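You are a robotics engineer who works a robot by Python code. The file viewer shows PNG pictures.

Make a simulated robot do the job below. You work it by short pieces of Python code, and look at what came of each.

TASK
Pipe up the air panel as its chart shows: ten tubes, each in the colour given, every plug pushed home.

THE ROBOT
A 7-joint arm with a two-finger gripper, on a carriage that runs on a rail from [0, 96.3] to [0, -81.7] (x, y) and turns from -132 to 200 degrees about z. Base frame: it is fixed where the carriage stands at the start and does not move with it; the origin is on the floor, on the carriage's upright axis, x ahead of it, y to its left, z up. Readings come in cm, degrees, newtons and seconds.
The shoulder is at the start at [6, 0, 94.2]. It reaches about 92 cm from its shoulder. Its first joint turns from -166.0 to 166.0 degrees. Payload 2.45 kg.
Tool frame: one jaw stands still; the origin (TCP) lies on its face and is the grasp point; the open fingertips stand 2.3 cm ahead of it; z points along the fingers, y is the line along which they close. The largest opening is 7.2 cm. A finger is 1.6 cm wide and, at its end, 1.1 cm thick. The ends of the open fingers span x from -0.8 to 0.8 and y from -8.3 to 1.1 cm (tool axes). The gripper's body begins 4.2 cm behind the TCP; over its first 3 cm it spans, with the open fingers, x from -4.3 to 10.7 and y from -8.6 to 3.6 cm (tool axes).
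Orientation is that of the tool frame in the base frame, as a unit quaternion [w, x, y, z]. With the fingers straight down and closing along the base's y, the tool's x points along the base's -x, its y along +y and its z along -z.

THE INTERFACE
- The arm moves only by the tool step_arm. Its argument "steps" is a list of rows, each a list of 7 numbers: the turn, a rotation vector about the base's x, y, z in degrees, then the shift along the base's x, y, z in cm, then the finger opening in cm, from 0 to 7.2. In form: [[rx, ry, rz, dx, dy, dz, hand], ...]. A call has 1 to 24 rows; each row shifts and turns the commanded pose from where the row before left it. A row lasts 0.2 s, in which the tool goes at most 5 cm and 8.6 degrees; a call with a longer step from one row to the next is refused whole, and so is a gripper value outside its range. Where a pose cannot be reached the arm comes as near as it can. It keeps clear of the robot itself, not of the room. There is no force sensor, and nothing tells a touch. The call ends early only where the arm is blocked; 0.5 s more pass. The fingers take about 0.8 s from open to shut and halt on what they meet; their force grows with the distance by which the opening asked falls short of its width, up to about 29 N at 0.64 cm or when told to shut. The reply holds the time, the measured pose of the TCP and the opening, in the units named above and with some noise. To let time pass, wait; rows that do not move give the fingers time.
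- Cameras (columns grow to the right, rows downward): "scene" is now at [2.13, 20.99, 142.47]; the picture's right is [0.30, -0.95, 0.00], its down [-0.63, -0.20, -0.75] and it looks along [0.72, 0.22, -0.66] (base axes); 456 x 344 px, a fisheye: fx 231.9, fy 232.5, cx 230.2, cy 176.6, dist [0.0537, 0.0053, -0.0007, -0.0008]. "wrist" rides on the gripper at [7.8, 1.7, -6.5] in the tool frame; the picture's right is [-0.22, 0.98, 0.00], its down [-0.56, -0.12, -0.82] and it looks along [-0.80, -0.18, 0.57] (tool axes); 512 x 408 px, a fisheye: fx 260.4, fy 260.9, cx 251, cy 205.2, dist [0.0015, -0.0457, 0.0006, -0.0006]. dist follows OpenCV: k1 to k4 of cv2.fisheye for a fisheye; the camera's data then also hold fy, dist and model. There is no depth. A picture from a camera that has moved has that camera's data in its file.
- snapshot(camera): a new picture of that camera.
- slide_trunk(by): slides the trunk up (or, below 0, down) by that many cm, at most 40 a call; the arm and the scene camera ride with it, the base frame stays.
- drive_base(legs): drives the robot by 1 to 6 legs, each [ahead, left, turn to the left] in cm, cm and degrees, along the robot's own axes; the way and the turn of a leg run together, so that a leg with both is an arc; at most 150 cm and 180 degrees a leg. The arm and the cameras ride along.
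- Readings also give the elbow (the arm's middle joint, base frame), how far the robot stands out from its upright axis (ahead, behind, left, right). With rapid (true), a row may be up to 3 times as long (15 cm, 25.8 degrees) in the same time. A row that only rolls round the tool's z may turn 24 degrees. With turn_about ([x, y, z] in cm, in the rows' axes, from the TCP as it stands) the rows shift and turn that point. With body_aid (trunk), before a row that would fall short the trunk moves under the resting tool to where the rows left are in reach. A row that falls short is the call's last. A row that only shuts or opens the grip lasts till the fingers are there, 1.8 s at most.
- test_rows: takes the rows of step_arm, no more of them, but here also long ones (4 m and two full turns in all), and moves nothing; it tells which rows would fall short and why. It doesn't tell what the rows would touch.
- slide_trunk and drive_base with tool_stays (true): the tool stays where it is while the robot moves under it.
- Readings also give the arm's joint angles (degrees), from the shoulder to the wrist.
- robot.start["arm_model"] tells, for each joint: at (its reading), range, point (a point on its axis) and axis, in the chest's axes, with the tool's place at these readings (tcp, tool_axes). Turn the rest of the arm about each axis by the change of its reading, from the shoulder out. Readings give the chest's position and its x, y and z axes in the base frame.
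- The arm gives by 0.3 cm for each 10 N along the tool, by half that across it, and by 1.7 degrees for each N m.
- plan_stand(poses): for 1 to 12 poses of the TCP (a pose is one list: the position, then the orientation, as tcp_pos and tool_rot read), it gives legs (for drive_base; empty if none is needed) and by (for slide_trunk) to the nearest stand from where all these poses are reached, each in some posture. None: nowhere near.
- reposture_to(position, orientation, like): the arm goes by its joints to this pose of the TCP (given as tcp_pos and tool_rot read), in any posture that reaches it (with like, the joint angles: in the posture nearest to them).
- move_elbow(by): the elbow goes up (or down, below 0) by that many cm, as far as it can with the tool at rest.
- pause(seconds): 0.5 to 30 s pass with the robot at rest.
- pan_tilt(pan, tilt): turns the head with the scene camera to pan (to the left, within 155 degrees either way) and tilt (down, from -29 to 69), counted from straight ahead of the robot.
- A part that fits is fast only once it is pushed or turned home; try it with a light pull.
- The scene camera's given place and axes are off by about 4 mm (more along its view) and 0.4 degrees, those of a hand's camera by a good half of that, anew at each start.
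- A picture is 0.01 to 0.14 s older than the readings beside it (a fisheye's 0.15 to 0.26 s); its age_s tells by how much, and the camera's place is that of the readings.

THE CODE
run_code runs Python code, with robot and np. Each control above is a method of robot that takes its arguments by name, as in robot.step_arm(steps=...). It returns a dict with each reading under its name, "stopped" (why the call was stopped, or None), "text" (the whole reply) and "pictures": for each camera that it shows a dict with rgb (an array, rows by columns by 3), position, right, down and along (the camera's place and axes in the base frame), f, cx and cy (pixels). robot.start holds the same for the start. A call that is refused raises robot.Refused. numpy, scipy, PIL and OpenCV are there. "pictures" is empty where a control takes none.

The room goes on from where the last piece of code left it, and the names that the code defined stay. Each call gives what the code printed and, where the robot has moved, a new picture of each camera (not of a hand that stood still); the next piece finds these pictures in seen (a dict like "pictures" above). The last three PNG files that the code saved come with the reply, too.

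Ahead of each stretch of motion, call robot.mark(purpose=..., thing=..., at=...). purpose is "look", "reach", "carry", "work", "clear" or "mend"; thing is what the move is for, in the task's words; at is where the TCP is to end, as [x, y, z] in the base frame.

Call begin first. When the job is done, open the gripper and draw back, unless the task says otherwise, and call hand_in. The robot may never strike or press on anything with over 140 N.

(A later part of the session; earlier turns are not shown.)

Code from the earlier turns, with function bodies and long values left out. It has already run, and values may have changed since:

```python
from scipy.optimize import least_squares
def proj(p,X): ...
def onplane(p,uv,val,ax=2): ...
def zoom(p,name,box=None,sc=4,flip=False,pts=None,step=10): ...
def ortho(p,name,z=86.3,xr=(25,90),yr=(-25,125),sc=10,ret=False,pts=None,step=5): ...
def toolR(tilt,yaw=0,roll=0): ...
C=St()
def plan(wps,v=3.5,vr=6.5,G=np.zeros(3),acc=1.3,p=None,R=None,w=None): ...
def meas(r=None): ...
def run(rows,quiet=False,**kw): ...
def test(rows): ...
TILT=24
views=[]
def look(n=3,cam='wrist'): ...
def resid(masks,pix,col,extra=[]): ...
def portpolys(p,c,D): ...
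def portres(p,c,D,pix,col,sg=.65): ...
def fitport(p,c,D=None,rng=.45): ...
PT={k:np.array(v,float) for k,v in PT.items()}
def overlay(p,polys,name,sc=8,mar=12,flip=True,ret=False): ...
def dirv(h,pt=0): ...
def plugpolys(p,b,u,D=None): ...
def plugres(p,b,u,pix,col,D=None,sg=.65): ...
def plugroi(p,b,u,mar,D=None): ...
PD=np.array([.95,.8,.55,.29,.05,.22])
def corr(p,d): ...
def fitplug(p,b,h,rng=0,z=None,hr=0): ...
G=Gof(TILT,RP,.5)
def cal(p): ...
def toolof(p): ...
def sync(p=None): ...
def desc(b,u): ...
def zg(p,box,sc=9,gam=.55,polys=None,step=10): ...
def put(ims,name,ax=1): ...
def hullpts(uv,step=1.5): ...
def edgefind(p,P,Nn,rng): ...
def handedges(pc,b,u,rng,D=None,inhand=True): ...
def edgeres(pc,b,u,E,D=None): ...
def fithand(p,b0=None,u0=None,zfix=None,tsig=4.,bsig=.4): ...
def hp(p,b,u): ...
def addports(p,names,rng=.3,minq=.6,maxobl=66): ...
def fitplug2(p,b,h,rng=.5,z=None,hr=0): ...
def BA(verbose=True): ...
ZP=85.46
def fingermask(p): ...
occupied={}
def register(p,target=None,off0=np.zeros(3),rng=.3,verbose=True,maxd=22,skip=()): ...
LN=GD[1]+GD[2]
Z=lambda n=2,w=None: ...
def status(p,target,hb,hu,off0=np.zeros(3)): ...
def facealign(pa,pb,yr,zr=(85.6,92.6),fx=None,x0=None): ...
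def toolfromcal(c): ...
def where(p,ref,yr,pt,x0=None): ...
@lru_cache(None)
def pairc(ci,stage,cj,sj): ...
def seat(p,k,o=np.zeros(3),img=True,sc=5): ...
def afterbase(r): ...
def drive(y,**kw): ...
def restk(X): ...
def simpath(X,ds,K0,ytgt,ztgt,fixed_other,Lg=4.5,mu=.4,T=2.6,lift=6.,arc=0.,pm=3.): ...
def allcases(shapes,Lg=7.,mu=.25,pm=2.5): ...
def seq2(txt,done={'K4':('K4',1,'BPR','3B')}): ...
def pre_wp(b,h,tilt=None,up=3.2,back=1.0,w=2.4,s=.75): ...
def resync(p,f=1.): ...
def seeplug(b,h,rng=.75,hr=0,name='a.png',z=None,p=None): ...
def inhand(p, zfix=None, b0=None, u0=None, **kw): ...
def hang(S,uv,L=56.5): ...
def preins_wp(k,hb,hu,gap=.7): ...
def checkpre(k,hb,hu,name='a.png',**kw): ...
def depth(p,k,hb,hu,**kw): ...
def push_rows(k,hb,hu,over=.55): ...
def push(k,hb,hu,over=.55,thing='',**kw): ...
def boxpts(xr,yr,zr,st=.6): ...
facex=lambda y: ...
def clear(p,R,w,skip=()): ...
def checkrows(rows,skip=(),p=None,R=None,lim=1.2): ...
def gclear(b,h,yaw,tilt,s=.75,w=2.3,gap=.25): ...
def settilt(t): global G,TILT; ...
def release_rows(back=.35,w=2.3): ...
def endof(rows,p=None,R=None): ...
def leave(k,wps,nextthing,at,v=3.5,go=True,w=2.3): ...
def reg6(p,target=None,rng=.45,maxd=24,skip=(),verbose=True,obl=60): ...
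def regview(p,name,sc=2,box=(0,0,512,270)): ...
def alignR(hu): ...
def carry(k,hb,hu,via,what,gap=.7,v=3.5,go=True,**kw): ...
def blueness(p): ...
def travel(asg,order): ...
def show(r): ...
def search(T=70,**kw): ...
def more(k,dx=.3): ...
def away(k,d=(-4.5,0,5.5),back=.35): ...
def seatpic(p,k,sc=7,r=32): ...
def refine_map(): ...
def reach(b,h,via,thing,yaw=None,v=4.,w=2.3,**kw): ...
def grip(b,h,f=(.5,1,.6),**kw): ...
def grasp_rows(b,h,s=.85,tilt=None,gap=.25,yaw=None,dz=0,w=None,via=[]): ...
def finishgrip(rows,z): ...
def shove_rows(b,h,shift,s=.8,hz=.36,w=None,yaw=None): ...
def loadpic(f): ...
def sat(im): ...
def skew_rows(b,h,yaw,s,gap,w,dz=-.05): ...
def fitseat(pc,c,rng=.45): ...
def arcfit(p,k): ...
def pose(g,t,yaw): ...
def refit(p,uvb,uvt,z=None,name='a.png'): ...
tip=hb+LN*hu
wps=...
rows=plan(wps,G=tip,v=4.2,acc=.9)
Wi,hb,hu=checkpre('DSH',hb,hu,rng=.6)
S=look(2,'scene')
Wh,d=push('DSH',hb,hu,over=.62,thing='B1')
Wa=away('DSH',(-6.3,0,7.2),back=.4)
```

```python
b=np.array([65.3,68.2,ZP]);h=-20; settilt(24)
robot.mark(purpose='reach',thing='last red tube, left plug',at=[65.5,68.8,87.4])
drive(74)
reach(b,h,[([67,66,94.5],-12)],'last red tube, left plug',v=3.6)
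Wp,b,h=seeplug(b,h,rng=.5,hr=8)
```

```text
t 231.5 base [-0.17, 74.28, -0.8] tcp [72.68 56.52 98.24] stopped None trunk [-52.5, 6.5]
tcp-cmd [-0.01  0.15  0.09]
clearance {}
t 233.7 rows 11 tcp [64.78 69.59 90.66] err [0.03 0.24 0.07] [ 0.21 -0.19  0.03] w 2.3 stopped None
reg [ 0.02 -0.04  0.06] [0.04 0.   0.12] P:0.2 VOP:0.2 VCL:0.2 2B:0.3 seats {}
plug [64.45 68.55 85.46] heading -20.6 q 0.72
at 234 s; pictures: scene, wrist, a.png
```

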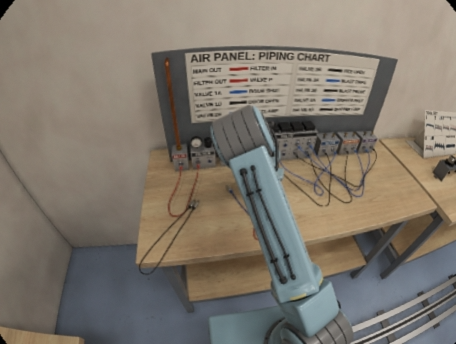

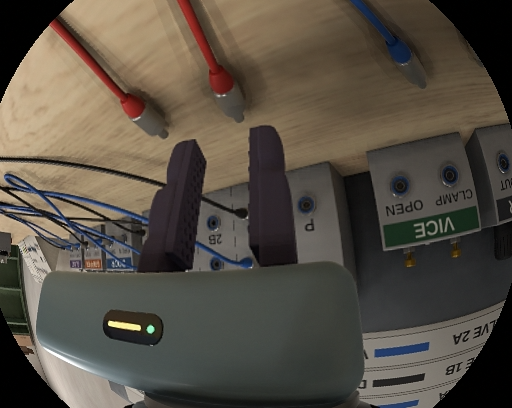

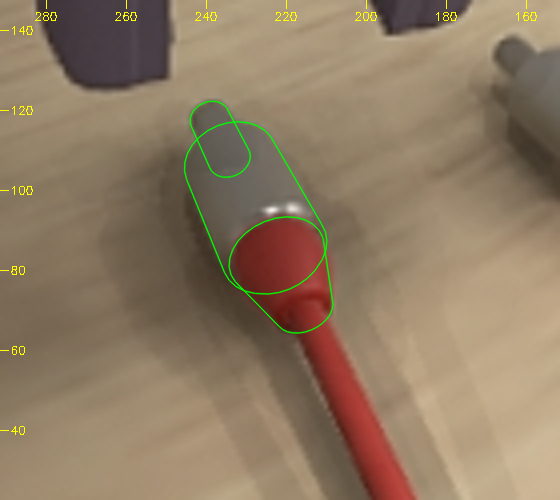

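```python
Wg,hb,hu=grip(b,h,f=(.8,1,.7))
nose=C.p+C.R@(hb+LN*hu)
Wi,hb,hu=carry('FOUT',hb,hu,[(nose+[0,.4,4],-18,2.5),([68,74,99],-12),([71.5,86,98.5],-4),([76,88.2,92],0,3.),(PT['FOUT']+[-2.2,0,.4],0,2.)],'red plug',v=3.8); print(arcfit(Wi,'FOUT'))
S=look(2,'scene'); ortho(S,'b.png',z=85.1,xr=(35,85),yr=(45,120),sc=9)
```

```text
tool-cmd [-0.24  0.24  0.05] [ 0.21 -0.14 -0.11]
clearance {}
t 236.8 rows 9 tcp [64.91 69.14 87.49] err [0.11 0.04 0.15] [ 0.08 -0.05  0.28] w 1.17 stopped None
reg [ 0.02 -0.11  0.08] [ 0.01 -0.02  0.06] P:0.2 VOP:0.1 VCL:0.2 seats {}
tool-cmd [-0.2   0.07  0.08] tip over bench 0.18
band [ 0.75 -0.65  1.82] grip at s=0.60, axis above G -0.04, tilt 23.4 yaw 0.5 rms 0.50
17 rows
clearance {}
t 240.7 rows 19 tcp [76.17 88.55 90.86] err [ 0.25 -0.25  0.06] [ 0.07 -0.33  0.25] w 1.17 stopped None
reg [-0.08 -0.03  0.04] [-0.   -0.01  0.  ] FIN:0.0 VCL:0.0 VOP:0.0 seats {'FIN': 2.09}
tool-cmd [-0.06 -0.3  -0.06] [-0.11 -0.27  0.12]
band [ 0.77 -0.66  1.8 ] grip at s=0.63, axis above G -0.02, tilt 22.5 yaw 0.9 rms 0.49
tip-port [-0.77 -0.29 -0.01] axis [1.   0.01 0.02]
(array([-0.04,  0.02]), 6)
at 241 s; pictures: scene, wrist, a.png, b.png
```

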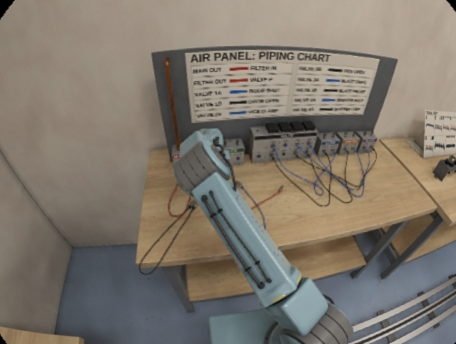

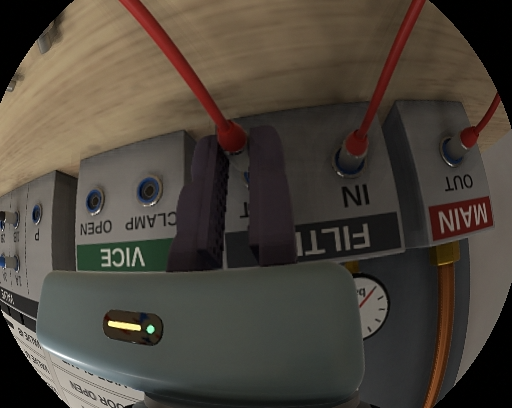

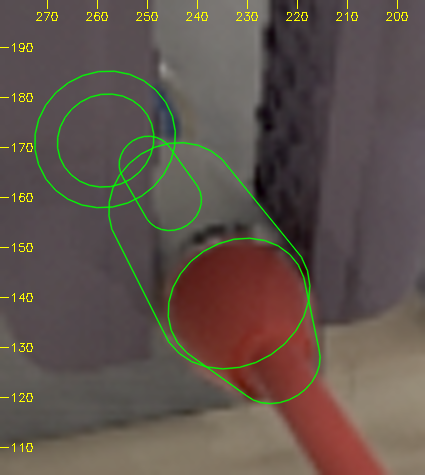

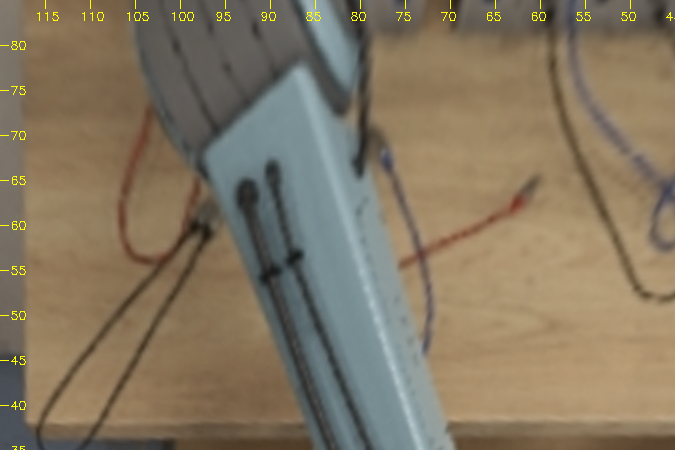

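```python
Wh,d=push('FOUT',hb,hu,over=.62,thing='R1'); put([zg(Wh,(205,110,260,190),4)],'a.png')
S=look(2,'scene'); ortho(S,'b.png',z=85.3,xr=(45,80),yr=(50,90),sc=12)
```

```text
t 242.8 rows 10 tcp [78.74 88.79 90.9 ] err [-0.07  0.    0.12] [ 0.05  0.85 -0.22] w 1.17 stopped None
reg [ 0.05 -0.13 -0.02] [ 0.   -0.03  0.05] VCL:0.1 VOP:0.2 MAIN:0.1 seats {'MAIN': 1.84}
band(no slip) 1.80, slip 0.03, lateral [0.11 0.08] give [-0.35 -0.06 -0.05] pitch 0.84
at 243 s; pictures: scene, wrist, a.png, b.png
```

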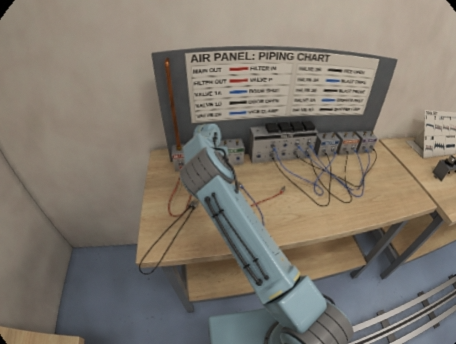

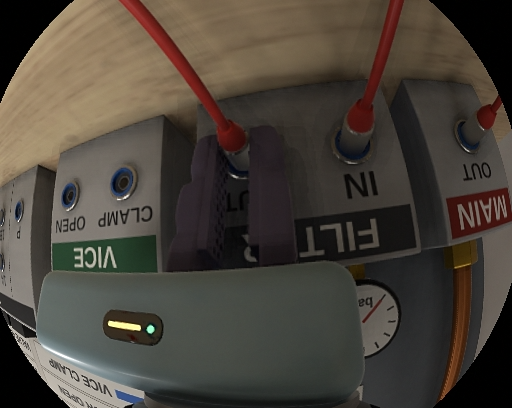

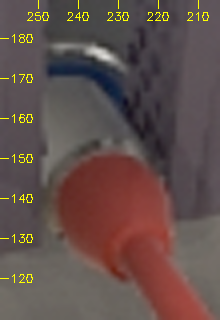

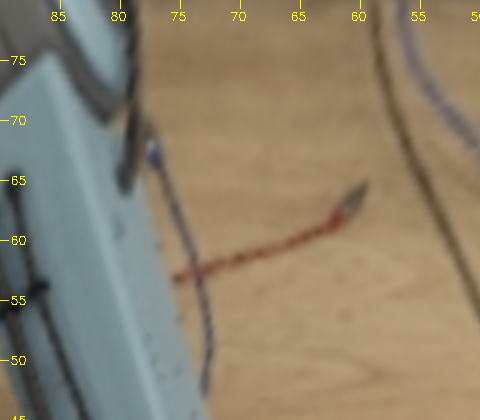

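```python
run([[0,0,0,.2,0,0,0]]+Z(2)); Wh2=look(); depth(Wh2,'FOUT',hb,hu)
b=np.array([62.0,61.1,ZP]);h=-42; settilt(27)
_rr=release_rows
def release_rows(back=.42,w=2.3): return _rr(back,w)
leave('FOUT',[([73,84,94.5],toolR(TILT,-8),2.3),([64,68,93.5],toolR(TILT,-33),2.3),pre_wp(b,h,w=2.3)+(2.2,)],'red tube from FILTER OUT, free plug',b+[0,.6,2],v=4)
Wp,b,h=seeplug(b,h,rng=.5,hr=8)
S=look(2,'scene'); ortho(S,'b.png',z=85.1,xr=(30,85),yr=(55,120),sc=10)
```

```text
t 243.5 rows 3 tcp [78.98 88.86 90.8 ] err [-0.03  0.07  0.02] [-0.07  1.19 -0.25] w 1.17 stopped None
reg [-0.01  0.03 -0.07] [ 0.02 -0.09  0.16] FIN:0.3 VCL:0.1 VOP:0.1 MAIN:0.9 seats {'FIN': 2.01, 'MAIN': 1.84}
band(no slip) 1.72, slip 0.19, lateral [0.05 0.05] give [-0.47 -0.   -0.02] pitch 1.16
clearance {'fix': (0.4, 'block85', 0), 'mov': (0.4, 'block85', 0)}
t 248.0 rows 16 tcp [62.16 62.5  90.6 ] err [0.33 0.05 0.03] [ 0.33 -0.01  0.01] w 2.28 stopped None
reg [-0.03 -0.11  0.04] [ 0.04 -0.03  0.06] 1B:0.2 1A:0.3 P:0.3 2B:0.1 2A:0.3 3A:0.1 seats {'1B': 2.08, '1A': 2.06, '3A': 1.98}
plug [62.93 60.95 85.46] heading -41.0 q 0.87
at 248 s; pictures: scene, wrist, a.png, b.png
```

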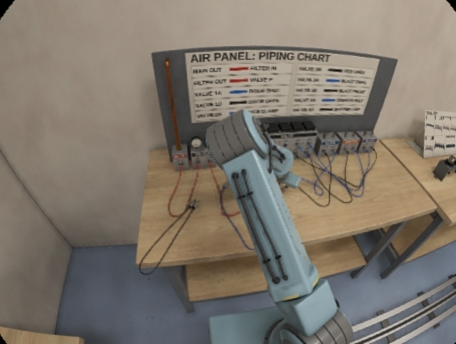

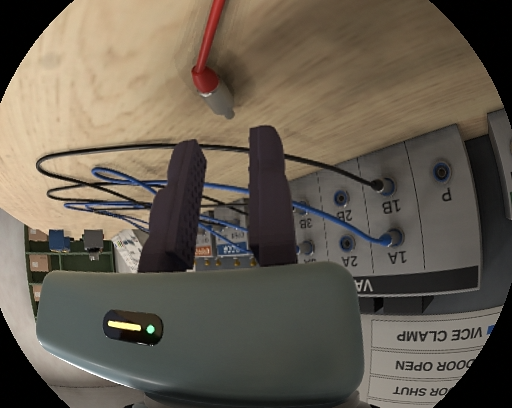

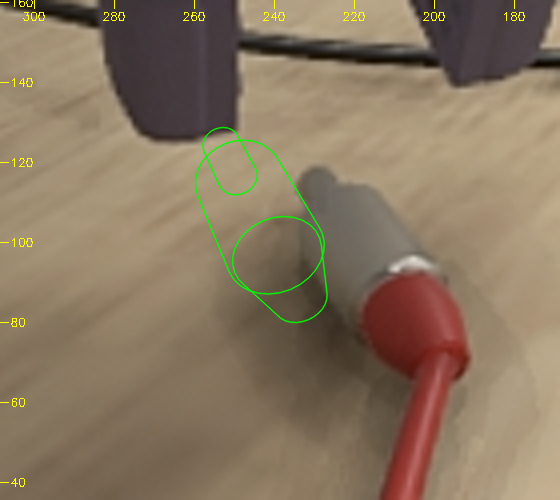

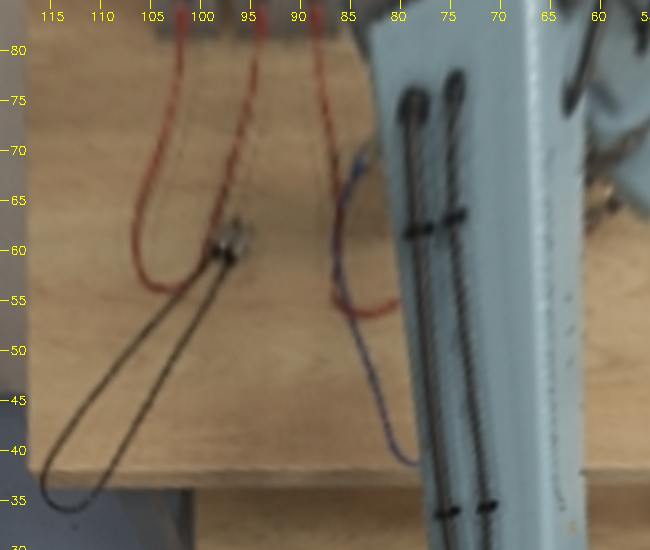

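```python
b,h=refit(Wp,(206,81.5),(229,114.5))
```

```text
by eye [60.78 61.4  85.46] -40.3 length 3.56
plug [60.83 61.4  85.46] -40.3
at 248 s; pictures: a.png
```

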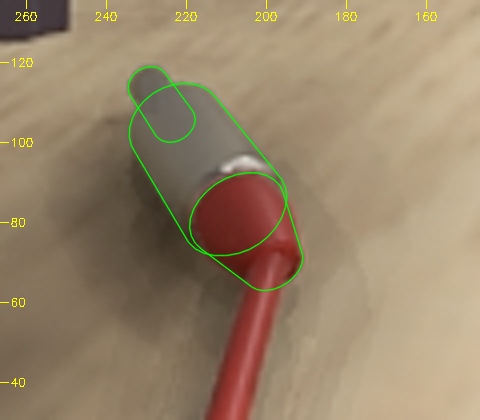

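```python
Wg,hb,hu=grip(b,h,via=[(b+[.3,.2,2.4],h,1.6)])
nose=C.p+C.R@(hb+LN*hu)
Wi,hb,hu=carry('P',hb,hu,[(nose+[.5,.6,2.5],-34,2.),([71,65.3,90.5],-8,3.2),(PT['P']+[-2.6,0,.2],0,2.4)],'red plug',v=3.5); print(arcfit(Wi,'P'))
```

```text
tool-cmd [ 0.07  0.11 -0.07] [ 0.26  0.08 -0.12]
clearance {}
t 251.2 rows 9 tcp [61.65 62.03 87.53] err [0.41 0.14 0.21] [ 0.12  0.1  -0.07] w 1.14 stopped None
reg [ 0.04 -0.22  0.02] [-0.02 -0.03  0.01] 1B:0.2 P:0.2 1A:0.2 2B:0.1 3B:0.4 seats {'1B': 2.11, '1A': 2.1, '3B': 2.07}
tool-cmd [0.08 0.15 0.08] tip over bench 0.18
band [ 0.91 -0.66  1.69] grip at s=0.82, axis above G 0.00, tilt 26.5 yaw 0.7 rms 0.59
13 rows
clearance {}
t 254.3 rows 15 tcp [76.59 66.85 90.72] err [ 0.5  -0.07 -0.03] [-0.05  0.24  0.22] w 1.14 stopped None
reg [-0.14  0.03 -0.01] [ 0.02 -0.04  0.18] 1B:0.3 VOP:0.1 2B:0.1 VCL:0.1 3B:0.3 seats {'1B': 2.02, '3B': 1.89}
tool-cmd [ 0.11 -0.06 -0.1 ] [0.08 0.17 0.09]
band [ 0.91 -0.64  1.69] grip at s=0.82, axis above G 0.02, tilt 25.4 yaw 0.0 rms 0.45
tip-port [-0.59 -0.06 -0.08] axis [1.   0.01 0.01]
(array([-0.04,  0.02]), 12)
at 254 s; pictures: scene, wrist, b.png, a.png
```

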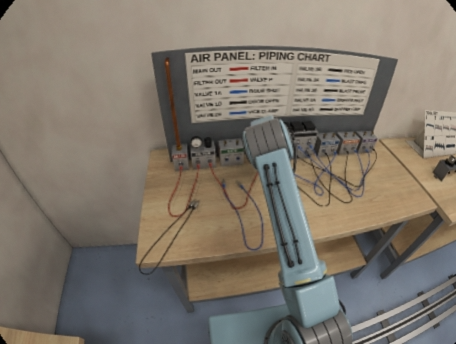

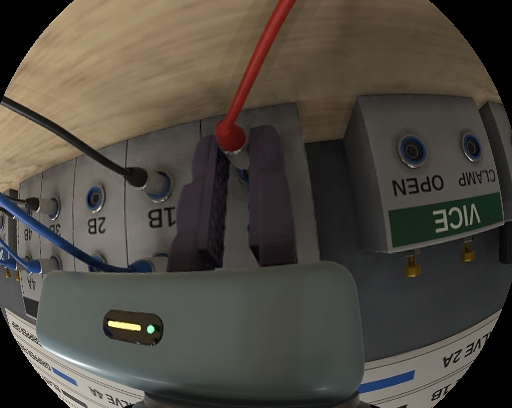

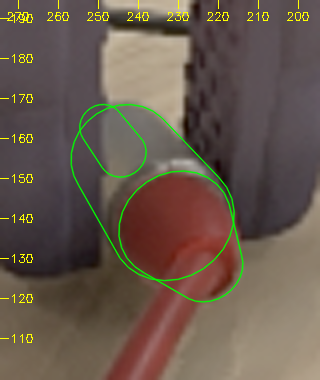

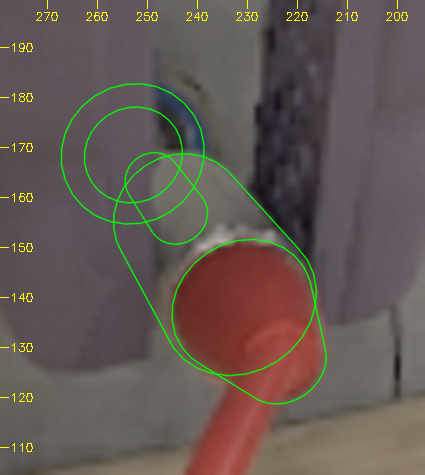

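```python
Wh,d=push('P',hb,hu,over=.66,thing='R1'); put([zg(Wh,(205,110,260,190),4)],'a.png')
S=look(4,'scene'); ortho(S,'b.png',z=85.3,xr=(30,85),yr=(62,120),sc=14)
```

```text
t 256.2 rows 9 tcp [78.76 67.06 90.71] err [-0.24  0.13 -0.02] [-0.   0.8 -0. ] w 1.14 stopped None
reg [-0.05 -0.01 -0.04] [ 0.02 -0.03  0.21] 1B:0.4 VOP:0.5 2B:0.2 VCL:0.3 seats {'1B': 2.0}
band(no slip) 1.95, slip -0.01, lateral [-0.06  0.11] give [-0.54  0.09 -0.07] pitch 0.80
at 256 s; pictures: scene, wrist, a.png, b.png
```

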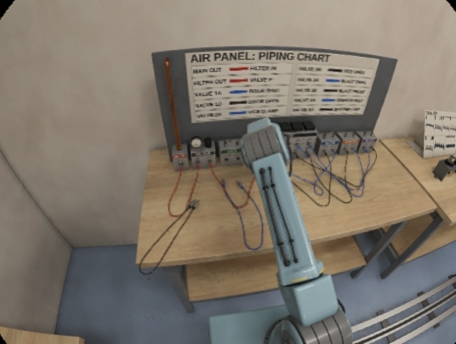

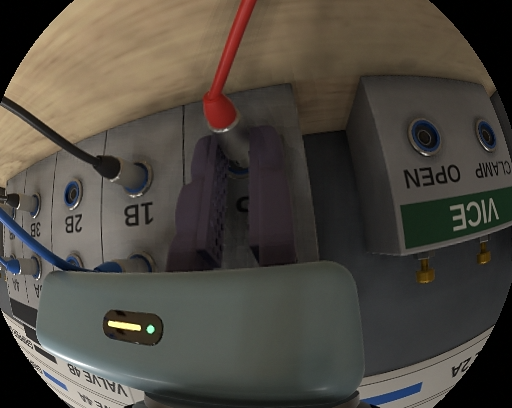

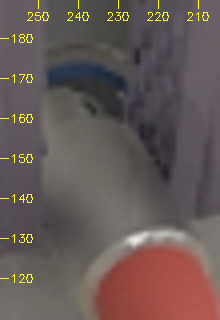

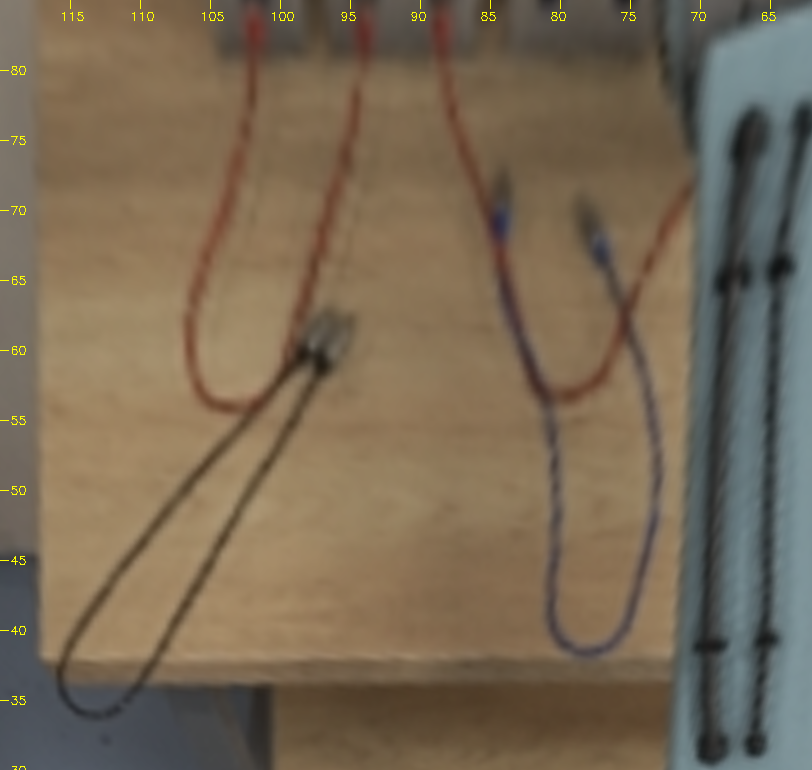

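```python
occupied.pop('P')
best=[]
for ds in(1.0,1.4,1.8):
    b_,u_,q=fithand(Wh,hb-ds*hu,hu,tsig=8,bsig=.5); print(ds,desc(b_,u_),round(q,2)); best.append((q,b_,u_))
q,b_,u_=min(best,key=lambda t:t[0]); tp,tR=toolfromcal(Wh['pc']); print('tip-port',tp+tR@(b_+LN*u_)-PT['P'],'band-port',tp+tR@b_-PT['P'],'axis',tR@u_)
bx=(190,80,275,195)
put([zg(Wh,bx,8,.55),zg(Wh,bx,8,.55,polys=hp(Wh,b_,u_)+portpolys(Wh['pc'],PT['P'],PD)[1:3])],'a.png')
put([zg(Wi,(205,110,275,195),9,.55)],'b.png')
```

```text
1.0 band [ 2.34 -0.52  1.12] grip at s=2.36, axis above G 0.18, tilt 19.2 yaw -0.5 0.57
1.4 band [ 2.44 -0.49  0.99] grip at s=2.50, axis above G 0.24, tilt 19.8 yaw -0.5 0.39
1.8 band [ 2.2  -0.64  1.48] grip at s=2.11, axis above G 0.04, tilt 14.8 yaw 0.6 0.59
tip-port [-0.05  0.19  0.23] band-port [-3.64  0.23 -0.14] axis [ 0.99 -0.01  0.1 ]
at 256 s; pictures: a.png, b.png
```

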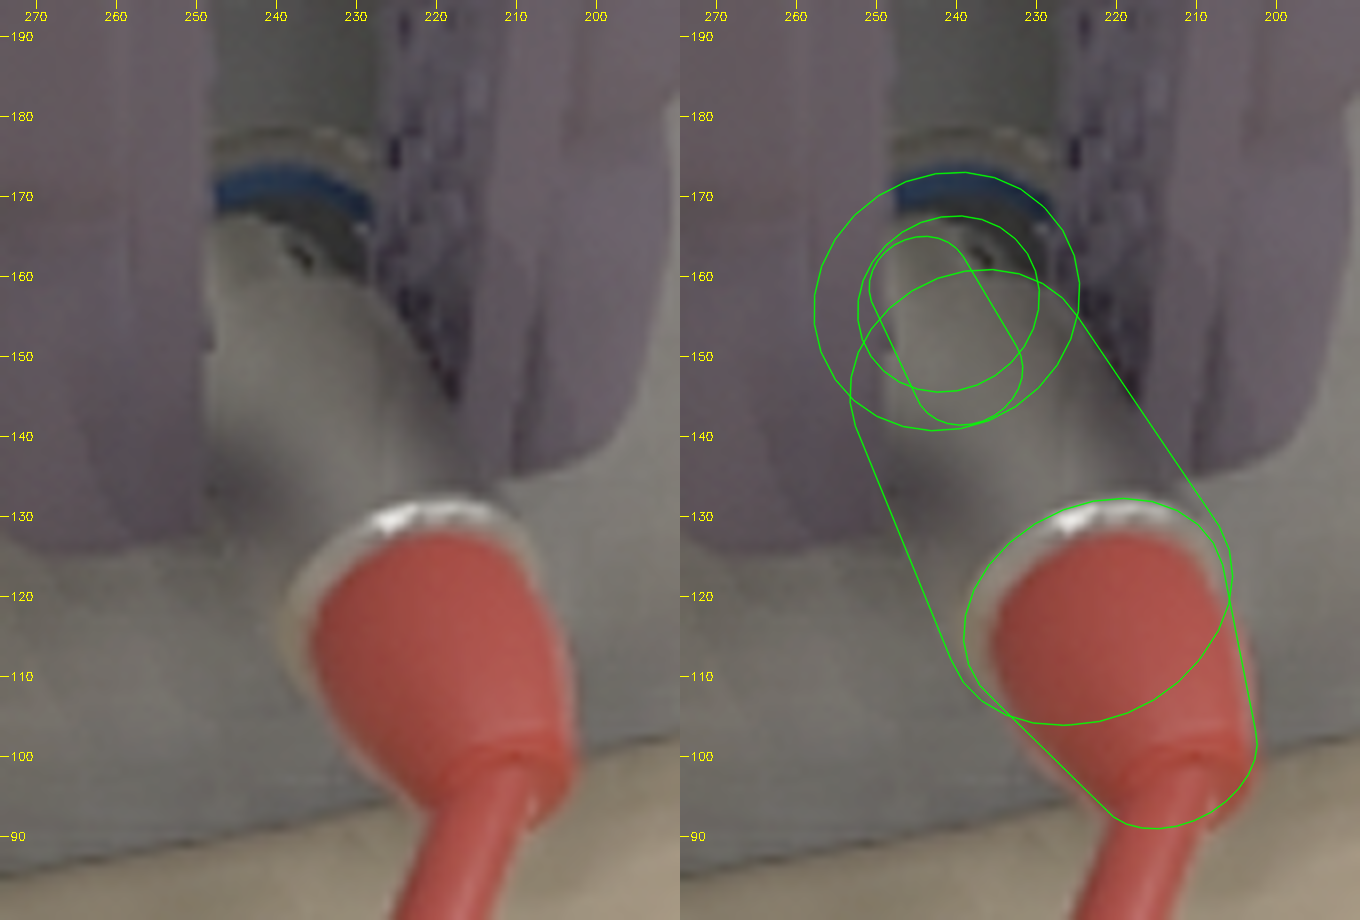

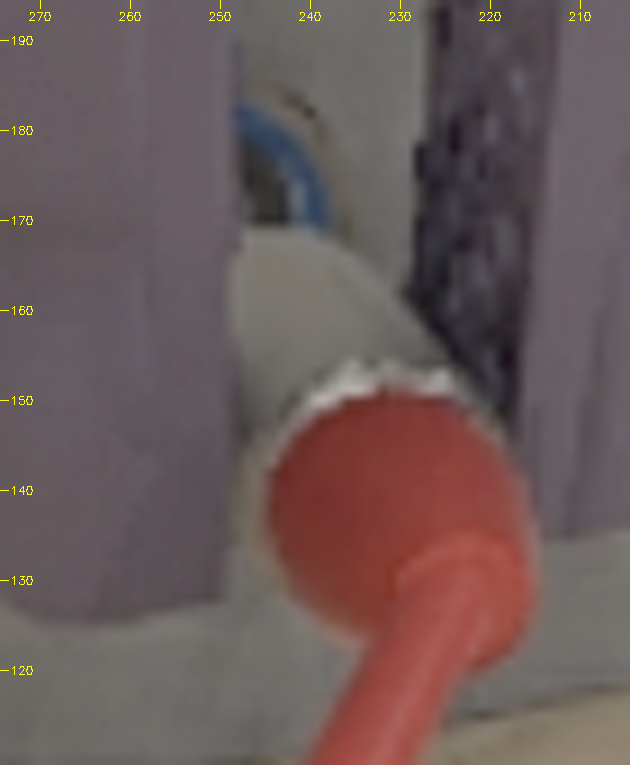

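```python
W0=look(); S0=look(1,'scene')
put([zg(W0,(190,95,280,200),7,.7)],'a.png')
zoom(W0,'c.png',None,2,flip=True,step=50)
ortho(S0,'b.png',z=85.1,xr=(28,84),yr=(52,120),sc=14)
print(C.p,C.w,C.last['text'])
```

```text
[79.   66.93 90.73] 0 time: 256.2
tcp_pos: [78.76, 67.06, 90.71]
tool_rot: [0.222, 0.0, 0.975, 0.0]
width: 1.14
joint angles: [-8.1, 61.2, -28.7, 66.5, 35.3, 42.5, -46.2]
elbow: [43.11, 77.12, 120.78]
joints allow a turn about the tool's z of: [240.0, -180.0]
trunk travel left (down, up): [-52.5, 6.5]
robot x, y, heading: [0.17, 74.42, -0.8]
stands out: [80.6, 22.8, 43.2, 177.1]
chest position: [-0.08, 74.24, 104.09]
chest axes: [[0.9999, -0.014, 0.0008], [0.014, 0.9999, 0.0001], [-0.0008, 0.0, 1.0]]
head pan, tilt: [-7.9, 43.0]
at 256 s; pictures: a.png, c.png, b.png
```

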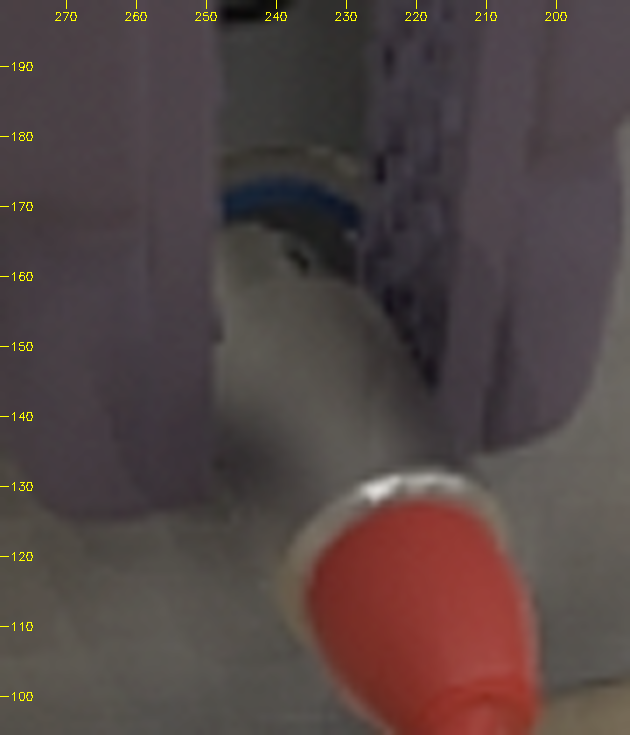

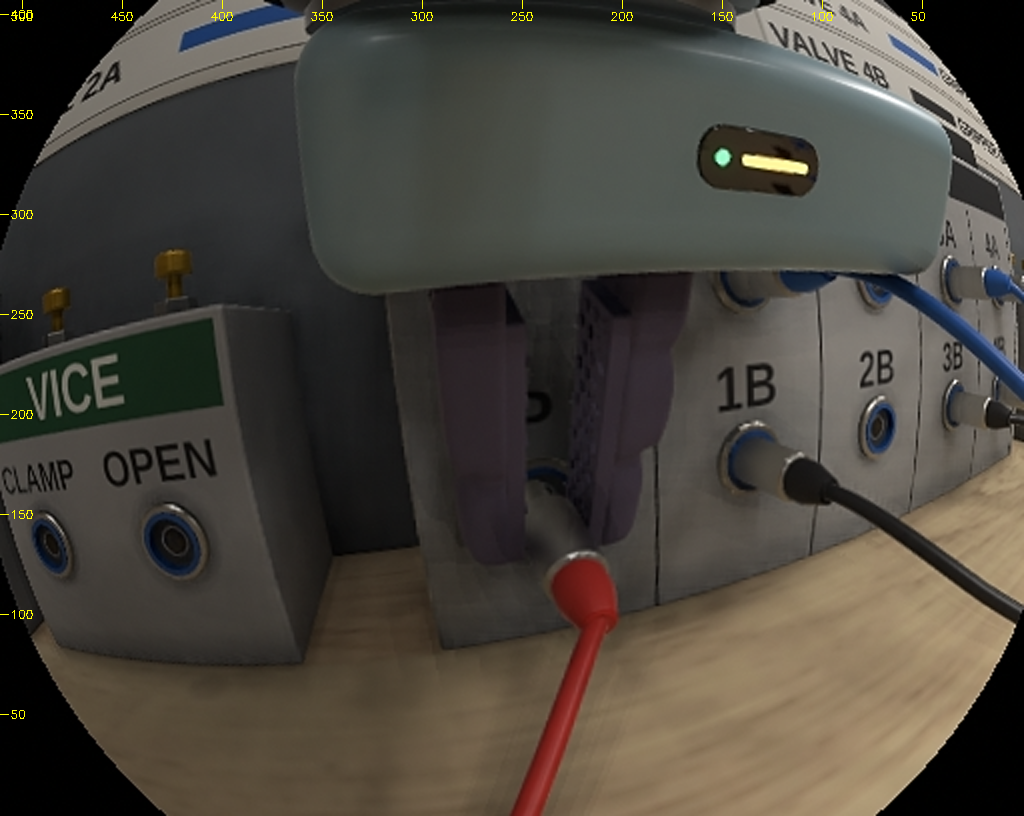

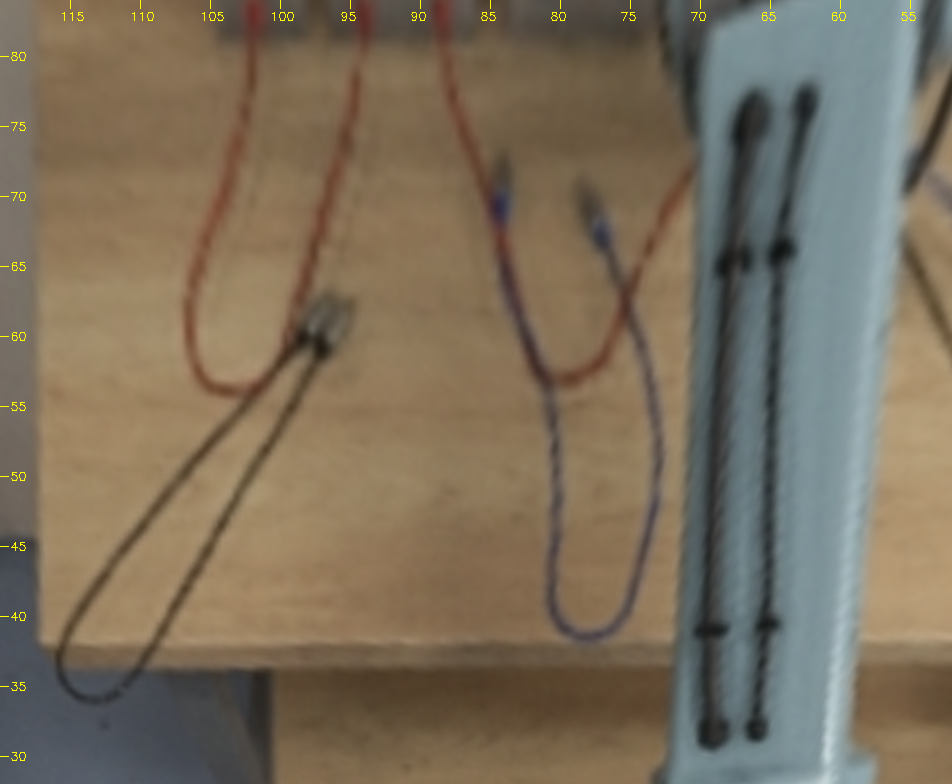

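```python
print({k:np.round(PT[k],2).tolist() for k in ['2B','1B','P','VOP','VCL','1A','2A']})
print(hb,hu,b_,u_)
print(clear(C.p,C.R,1.16,('P',)))
print(clear(meas()[0],C.R,1.16,('P',)))
put([zg(Wi,(195,105,280,200),6,.7),zg(Wh,(195,105,280,200),6,.7)],'a.png')
zoom(Wi,'c.png',None,2,flip=True,step=50)
```

```text
{'2B': [80.4, 54.46, 88.84], '1B': [80.38, 60.29, 88.84], 'P': [80.35, 66.3, 88.85], 'VOP': [80.33, 75.73, 88.86], 'VCL': [80.3, 80.91, 88.86], '1A': [80.36, 60.29, 93.84], '2A': [80.36, 54.47, 93.84]}
[ 0.91 -0.65  1.69] [-0.9   0.01  0.44] [ 2.44 -0.49  0.99] [-0.94 -0.01  0.34]
{'body': (np.float64(-0.05586131423093832), 'block39'), 'ring': (np.float64(1.2064325204036483), 'block39'), 'cam': (np.float64(6.644794332839325), 'bench'), 'fix': (np.float64(0.003681577250475243), 'block39'), 'mov': (np.float64(0.003681577250475243), 'block39')}
{'body': (np.float64(0.11717678513633269), '1A'), 'ring': (np.float64(1.4224894406379511), 'block39'), 'cam': (np.float64(6.6251354834680285), 'bench'), 'fix': (np.float64(0.24384288045001767), 'block39'), 'mov': (np.float64(0.24384288045001767), 'block39')}
at 256 s; pictures: a.png, c.png
```

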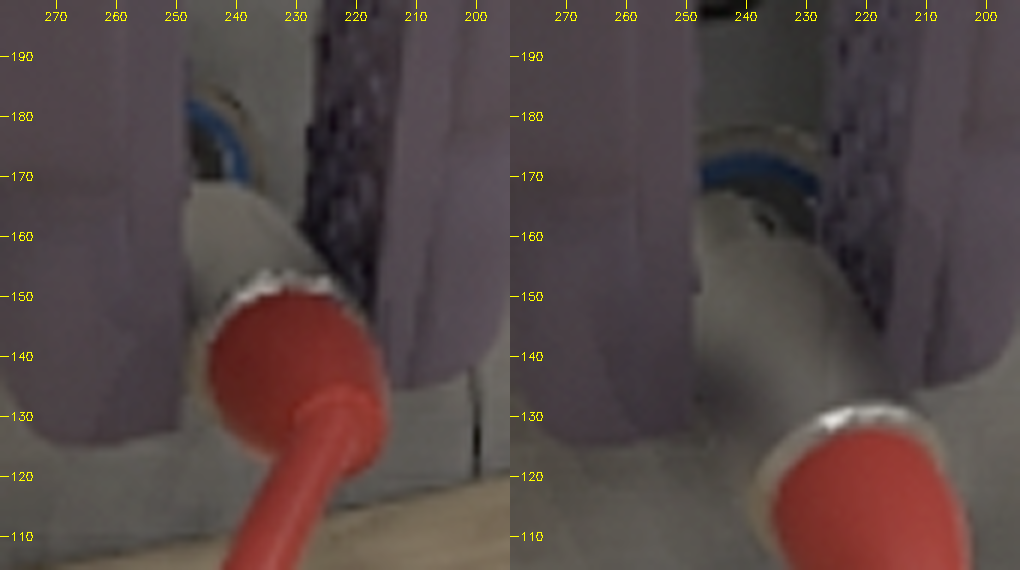

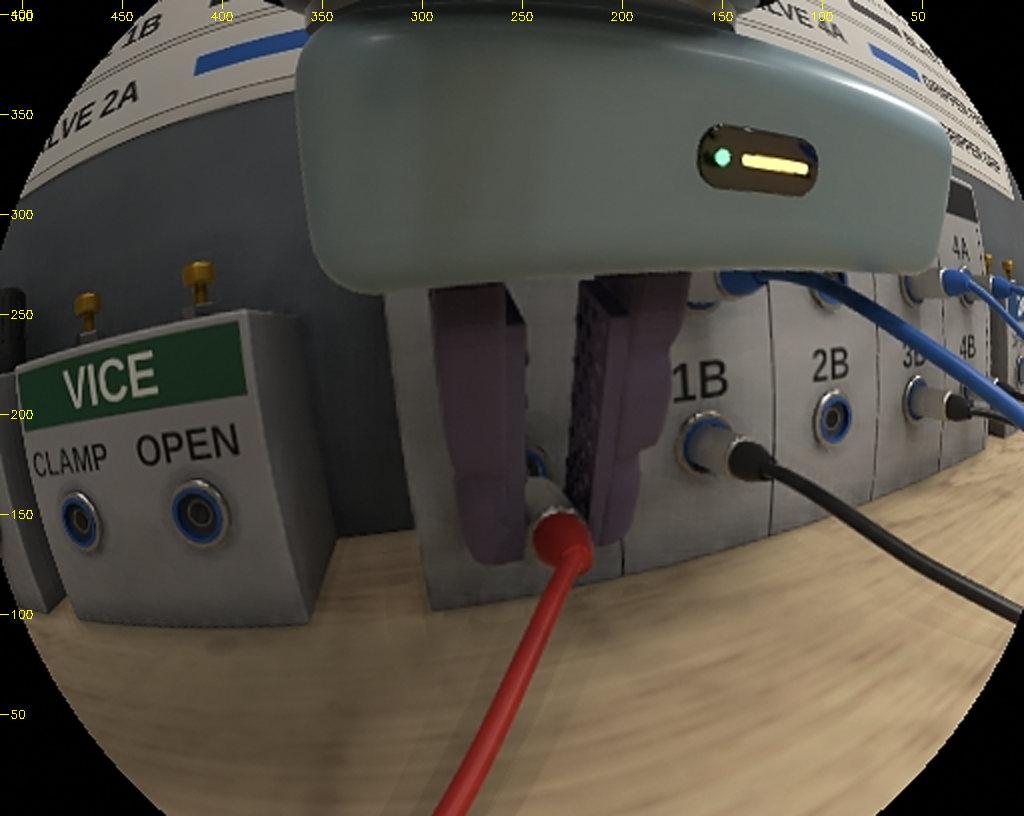

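```python
print(PD)
cand=[]
for p in views:
    pc=p.get('pc',None)
    if pc is None: continue
    uv=proj(pc,PT['P'])[0]; d=PT['P']-pc['position']; dist=np.linalg.norm(d)
    if 20<uv[0]<490 and 20<uv[1]<390 and dist<22 and 'fm' in pc and not pc['fm'][int(uv[1]),int(uv[0])]:
        cand.append((p['id'],round(dist,1),np.round(uv).tolist(),round(float(np.degrees(np.arccos(d[0]/dist))))))
print(cand)
```

```text
[0.95 0.8  0.55 0.29 0.05 0.22]
[(57, np.float64(21.6), [479.0, 74.0], 57), (59, np.float64(16.0), [340.0, 164.0], 29), (60, np.float64(14.5), [343.0, 217.0], 27), (63, np.float64(17.7), [223.0, 187.0], 21), (65, np.float64(15.1), [353.0, 156.0], 22), (66, np.float64(12.8), [368.0, 139.0], 27), (67, np.float64(18.5), [298.0, 100.0], 31), (69, np.float64(21.9), [124.0, 247.0], 50), (70, np.float64(17.0), [340.0, 85.0], 37), (71, np.float64(15.4), [343.0, 63.0], 43)]
at 256 s; pictures: none, as the robot has not moved
```

```python
ims=[]
for i in [59,60,63,65,66,67]:
    p=views[i]; pc=p['pc']; uv=proj(pc,PT['P'])[0].astype(int)
    r=fitport(pc,PT['P']); rv=fitport(pc,PT['VOP'])
    print(i,'P',r[0]-PT['P'],round(r[1],2),'VOP',None if rv is None else (rv[0]-PT['VOP'],round(rv[1],2)))
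    ims.append(zg(p,(uv[0]-24,uv[1]-24,uv[0]+24,uv[1]+24),7,.7,step=100))
put([np.concatenate(ims[:3],1),np.concatenate(ims[3:],1)],'a.png',0)
pc=Wi['pc']; print(Wi['O']); print(arcfit(Wi,'P'))
put([zg(Wi,(215,140,265,200),10,.7,polys=hp(Wi,hb,hu)[:2]+portpolys(pc,PT['P'],PD)[:3]),zg(Wh,(215,140,265,200),10,.7,polys=portpolys(Wh['pc'],PT['P'],PD)[:3])],'c.png')
for p in (Wi,Wh):
    tp,tR=toolfromcal(p['pc']); print(tp,p['tcp'],p['cp'],tp+tR@(hb+LN*hu)-PT['P'])
```

```text
59 P [ 0.    0.   -0.01] 0.73 VOP (array([ 0.,  0., -0.]), np.float64(0.67))
60 P [ 0.   -0.01 -0.01] 0.8 VOP (array([ 0.  ,  0.02, -0.  ]), np.float64(0.66))
63 P [ 0.   -0.02 -0.  ] 0.8 VOP (array([ 0.  ,  0.01, -0.01]), np.float64(0.72))
65 P [ 0.   -0.01  0.  ] 0.77 VOP (array([ 0.  ,  0.04, -0.01]), np.float64(0.63))
66 P [ 0. -0. -0.] 0.73 VOP (array([ 0.  ,  0.07, -0.03]), np.float64(0.6))
67 P [ 0.   -0.   -0.01] 0.78 VOP (array([ 0.  , -0.  , -0.02]), np.float64(0.72))
[('1B', array([157.55, 184.64]), np.float64(0.4613463959634332)), ('VOP', array([412.96, 149.51]), np.float64(0.6797471750866086)), ('2B', array([ 93.04, 197.65]), np.float64(0.6281257283661994)), ('VCL', array([472.35, 146.02]), np.float64(0.5778436809820727)), ('3B', array([ 51.74, 206.98]), np.float64(0.31865036710047157))]
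(array([-0.04,  0.02]), 12)
[76.2  66.86 90.64] [76.59 66.85 90.72] [76.09 66.92 90.75] [-0.59 -0.06 -0.08]
[78.49 67.01 90.66] [78.76 67.06 90.71] [79.   66.93 90.73] [ 1.66  0.08 -0.12]
at 256 s; pictures: a.png, c.png
```

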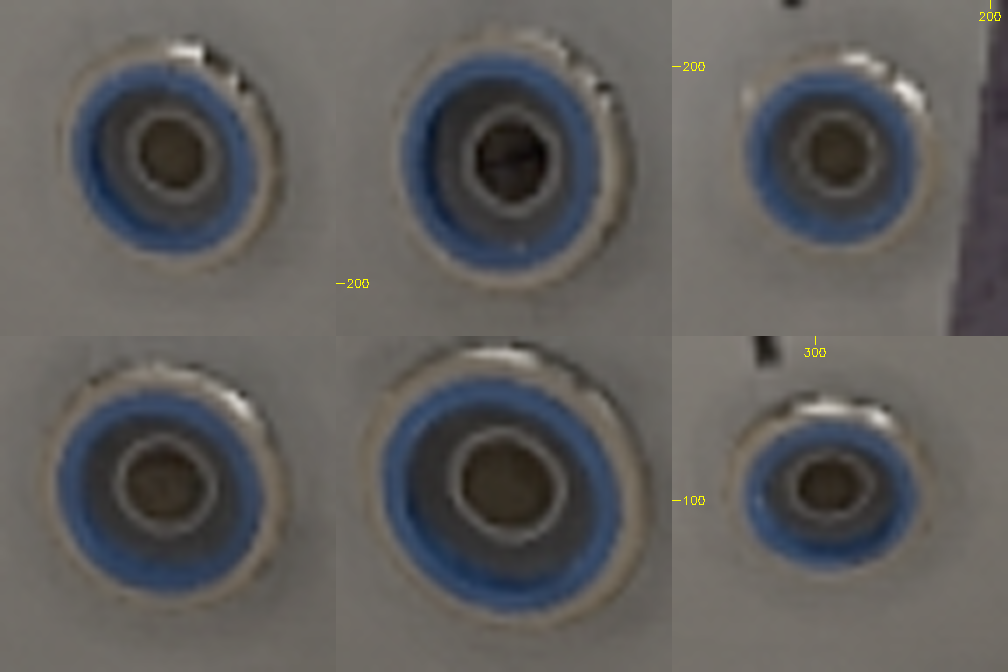

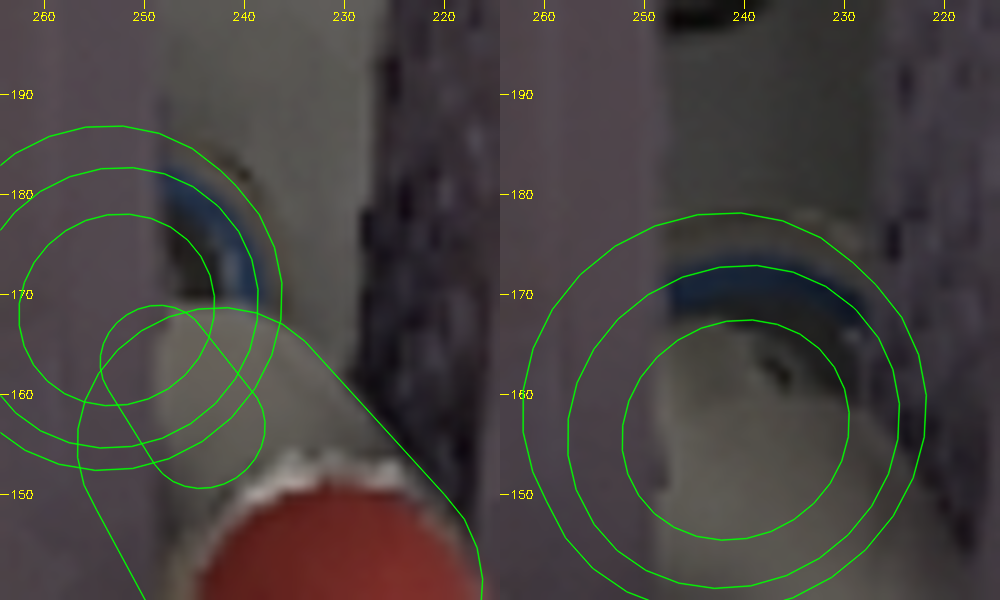

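```python
C.p=C.p+0
R1=toolR(27,-10)
g0=C.p+C.R@G; print(g0)
rows=plan([(g0+[-1.6,.1,.1],toolR(27,0),0,1.0),(np.array([75.9,69.3,88.6]),toolR(27,-6),0,2),(np.array([74.8,71.0,86.7]),R1,0,1.5)],G=G,acc=.8)
print(len(rows)); checkrows(rows[2:],skip=('P',),p=endof(rows[:2])[0],R=endof(rows[:2])[1])
robot.mark(purpose='mend',thing='red plug for VALVE P: back off and take it to the bench to grip it anew',at=(np.array([74.8,71.0,85.45])-R1@G).tolist())
run(rows+Z(2))
Wm=look(); reg6(Wm); tp,tR=toolfromcal(Wm['pc']); print(tp-C.p)
b2,u2,q=fithand(Wm,b_,u_,tsig=5,bsig=.5); print(b2,u2,desc(b2,u2),q)
put([zg(Wm,(185,85,285,195),6,.7,polys=hp(Wm,b2,u2))],'a.png')
```

```text
[79.76 66.34 88.81]
8
clearance {'body': (1.09, '1A', 0)}
t 258.3 rows 10 tcp [74.3  71.81 88.87] err [0.17 0.09 0.26] [ 0.02 -0.29 -0.02] w 1.14 stopped None
reg [-0.   -0.09 -0.04] [0.05 0.03 0.16] VOP:0.1 VCL:0.2 1B:0.5 3B:0.4 seats {'1B': 2.0, '3B': 1.92}
[-0.03  0.04  0.19]
[ 2.26 -0.53  1.23] [-0.94 -0.02  0.33] band [ 2.26 -0.53  1.23] grip at s=2.24, axis above G 0.09, tilt 19.4 yaw -1.1 0.6597157597450755
at 258 s; pictures: scene, wrist, a.png
```

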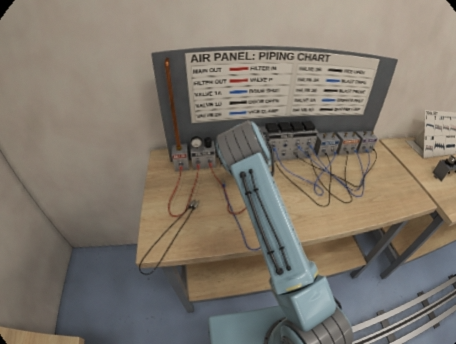

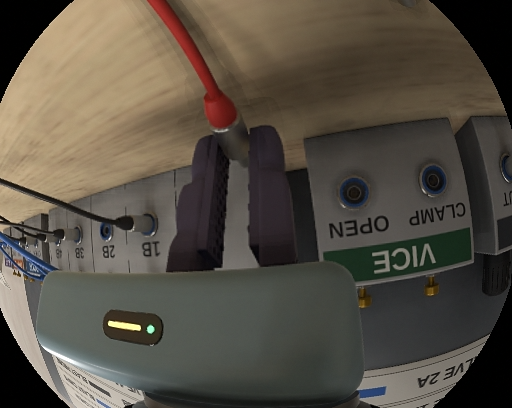

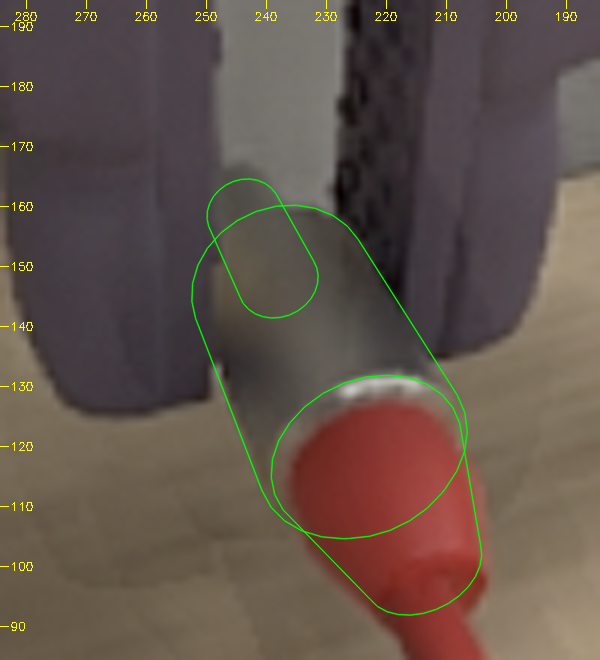

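```python
resync(Wm,np.array([.5,1,.8]))
R1=toolR(27,-10); g=C.p+C.R@G; g1=np.array([g[0],g[1],ZP+.02]); print(g,g1)
r1=plan([(g1,R1,0,.7)],G=G,acc=.6)
L=dirv(80); F=dirv(-10)
r2=[[0,0,0,0,0,0,1.25],[0,0,0,*(L*.1),1.6],[0,0,0,*(L*.15),1.9]]
r3=[[0,0,0,*(-F*1.46*f),1.9] for f in (.25,.5,.25)]
robot.mark(purpose='mend',thing='red plug for VALVE P: lay it down and move the fingers back along it',at=(g1-1.46*F+.25*L-R1@G).tolist())
run(r1+r2+r3+Z(2,1.9))
b0=g1-2.24*F
Wp,b,h=seeplug(b0,-10,rng=.5,hr=6)
tp,tR=toolfromcal(Wp['pc']); print('G',tp+tR@G,'tip over bench',(tp+tR@[.8,0,2.3])[2]-(ZP-.65))
```

```text
tool-cmd [-0.03  0.04  0.19] [ 0.07 -0.18 -0.09]
[74.79 71.04 86.85] [74.79 71.04 85.48]
t 260.8 rows 12 tcp [73.04 72.27 87.5 ] err [0.32 0.01 0.11] [ 0.02 -0.29 -0.02] w 1.85 stopped None
reg [-0.02 -0.    0.13] [0.01 0.01 0.08] VOP:0.1 P:0.2 VCL:0.1 1B:1.2 3B:0.1 seats {'1B': 1.91, '3B': 1.93}
plug [72.55 71.66 85.46] heading -7.6 q 0.63
G [73.38 71.56 85.5 ] tip over bench 0.18890356763569116
at 261 s; pictures: scene, wrist, a.png
```

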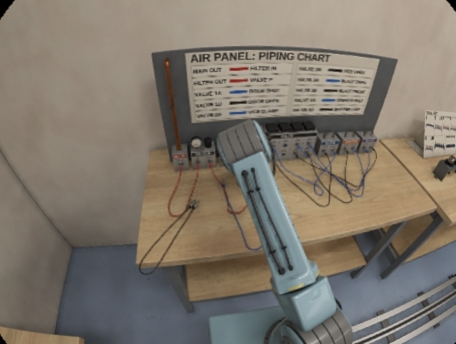

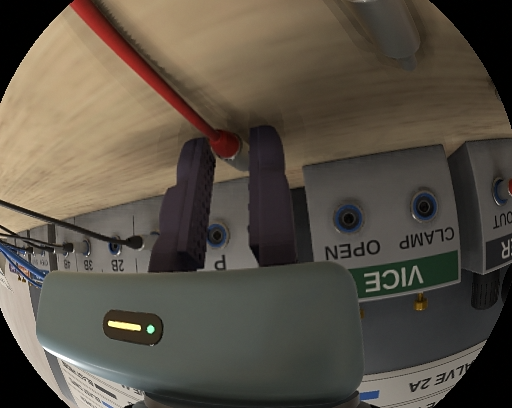

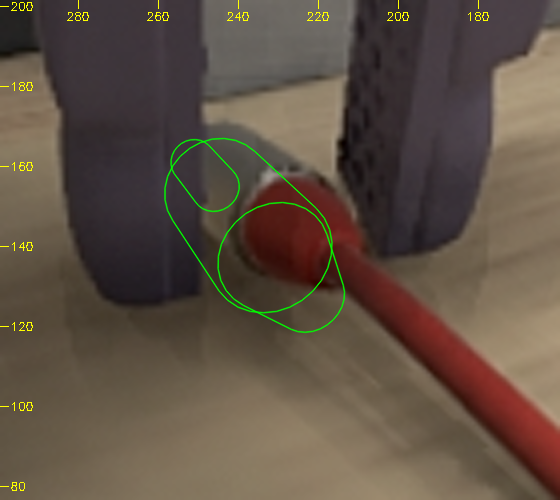

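```python
pc=Wp['pc']
b1=onplane(pc,(227.5,146.5),ZP)[0]; bt=onplane(pc,(215,139),ZP)[0]; print(b1,bt,np.degrees(np.arctan2(*(b1-bt)[1::-1])))
ims=[]
for h0 in (0,10):
    b=b1.copy(); h=h0
    for rg in(3,2.5,1.5,1.5):
        E=handedges(pc,b,dirv(h),rg,None,False)
        r=least_squares(lambda x:edgeres(pc,b+[x[0]-1,x[1]-1,0],dirv(h+20*(x[2]-1)),E),[1.,1,1],diff_step=.004,loss='cauchy'); b=b+[r.x[0]-1,r.x[1]-1,0]; h=h+20*(r.x[2]-1)
    print(b,h,r.cost); ims.append(zg(Wp,(185,110,270,190),6,.7,polys=plugpolys(pc,b,dirv(h))))
put(ims,'a.png')
tp,tR=toolfromcal(pc); print('in tool',tR.T@(b-tp), 's of G',(tp+tR@G-b)@dirv(h))
```

```text
[73.39 71.09 85.46] [72.33 71.05 85.46] 2.4131851210474746
[73.14 71.13 85.46] -1.260215165454599 18.43295508288945
[73.14 71.13 85.46] -1.2576161907793626 18.441188903315787
in tool [ 0.33 -1.05  2.02] s of G 0.22752013171902163
at 261 s; pictures: a.png
```

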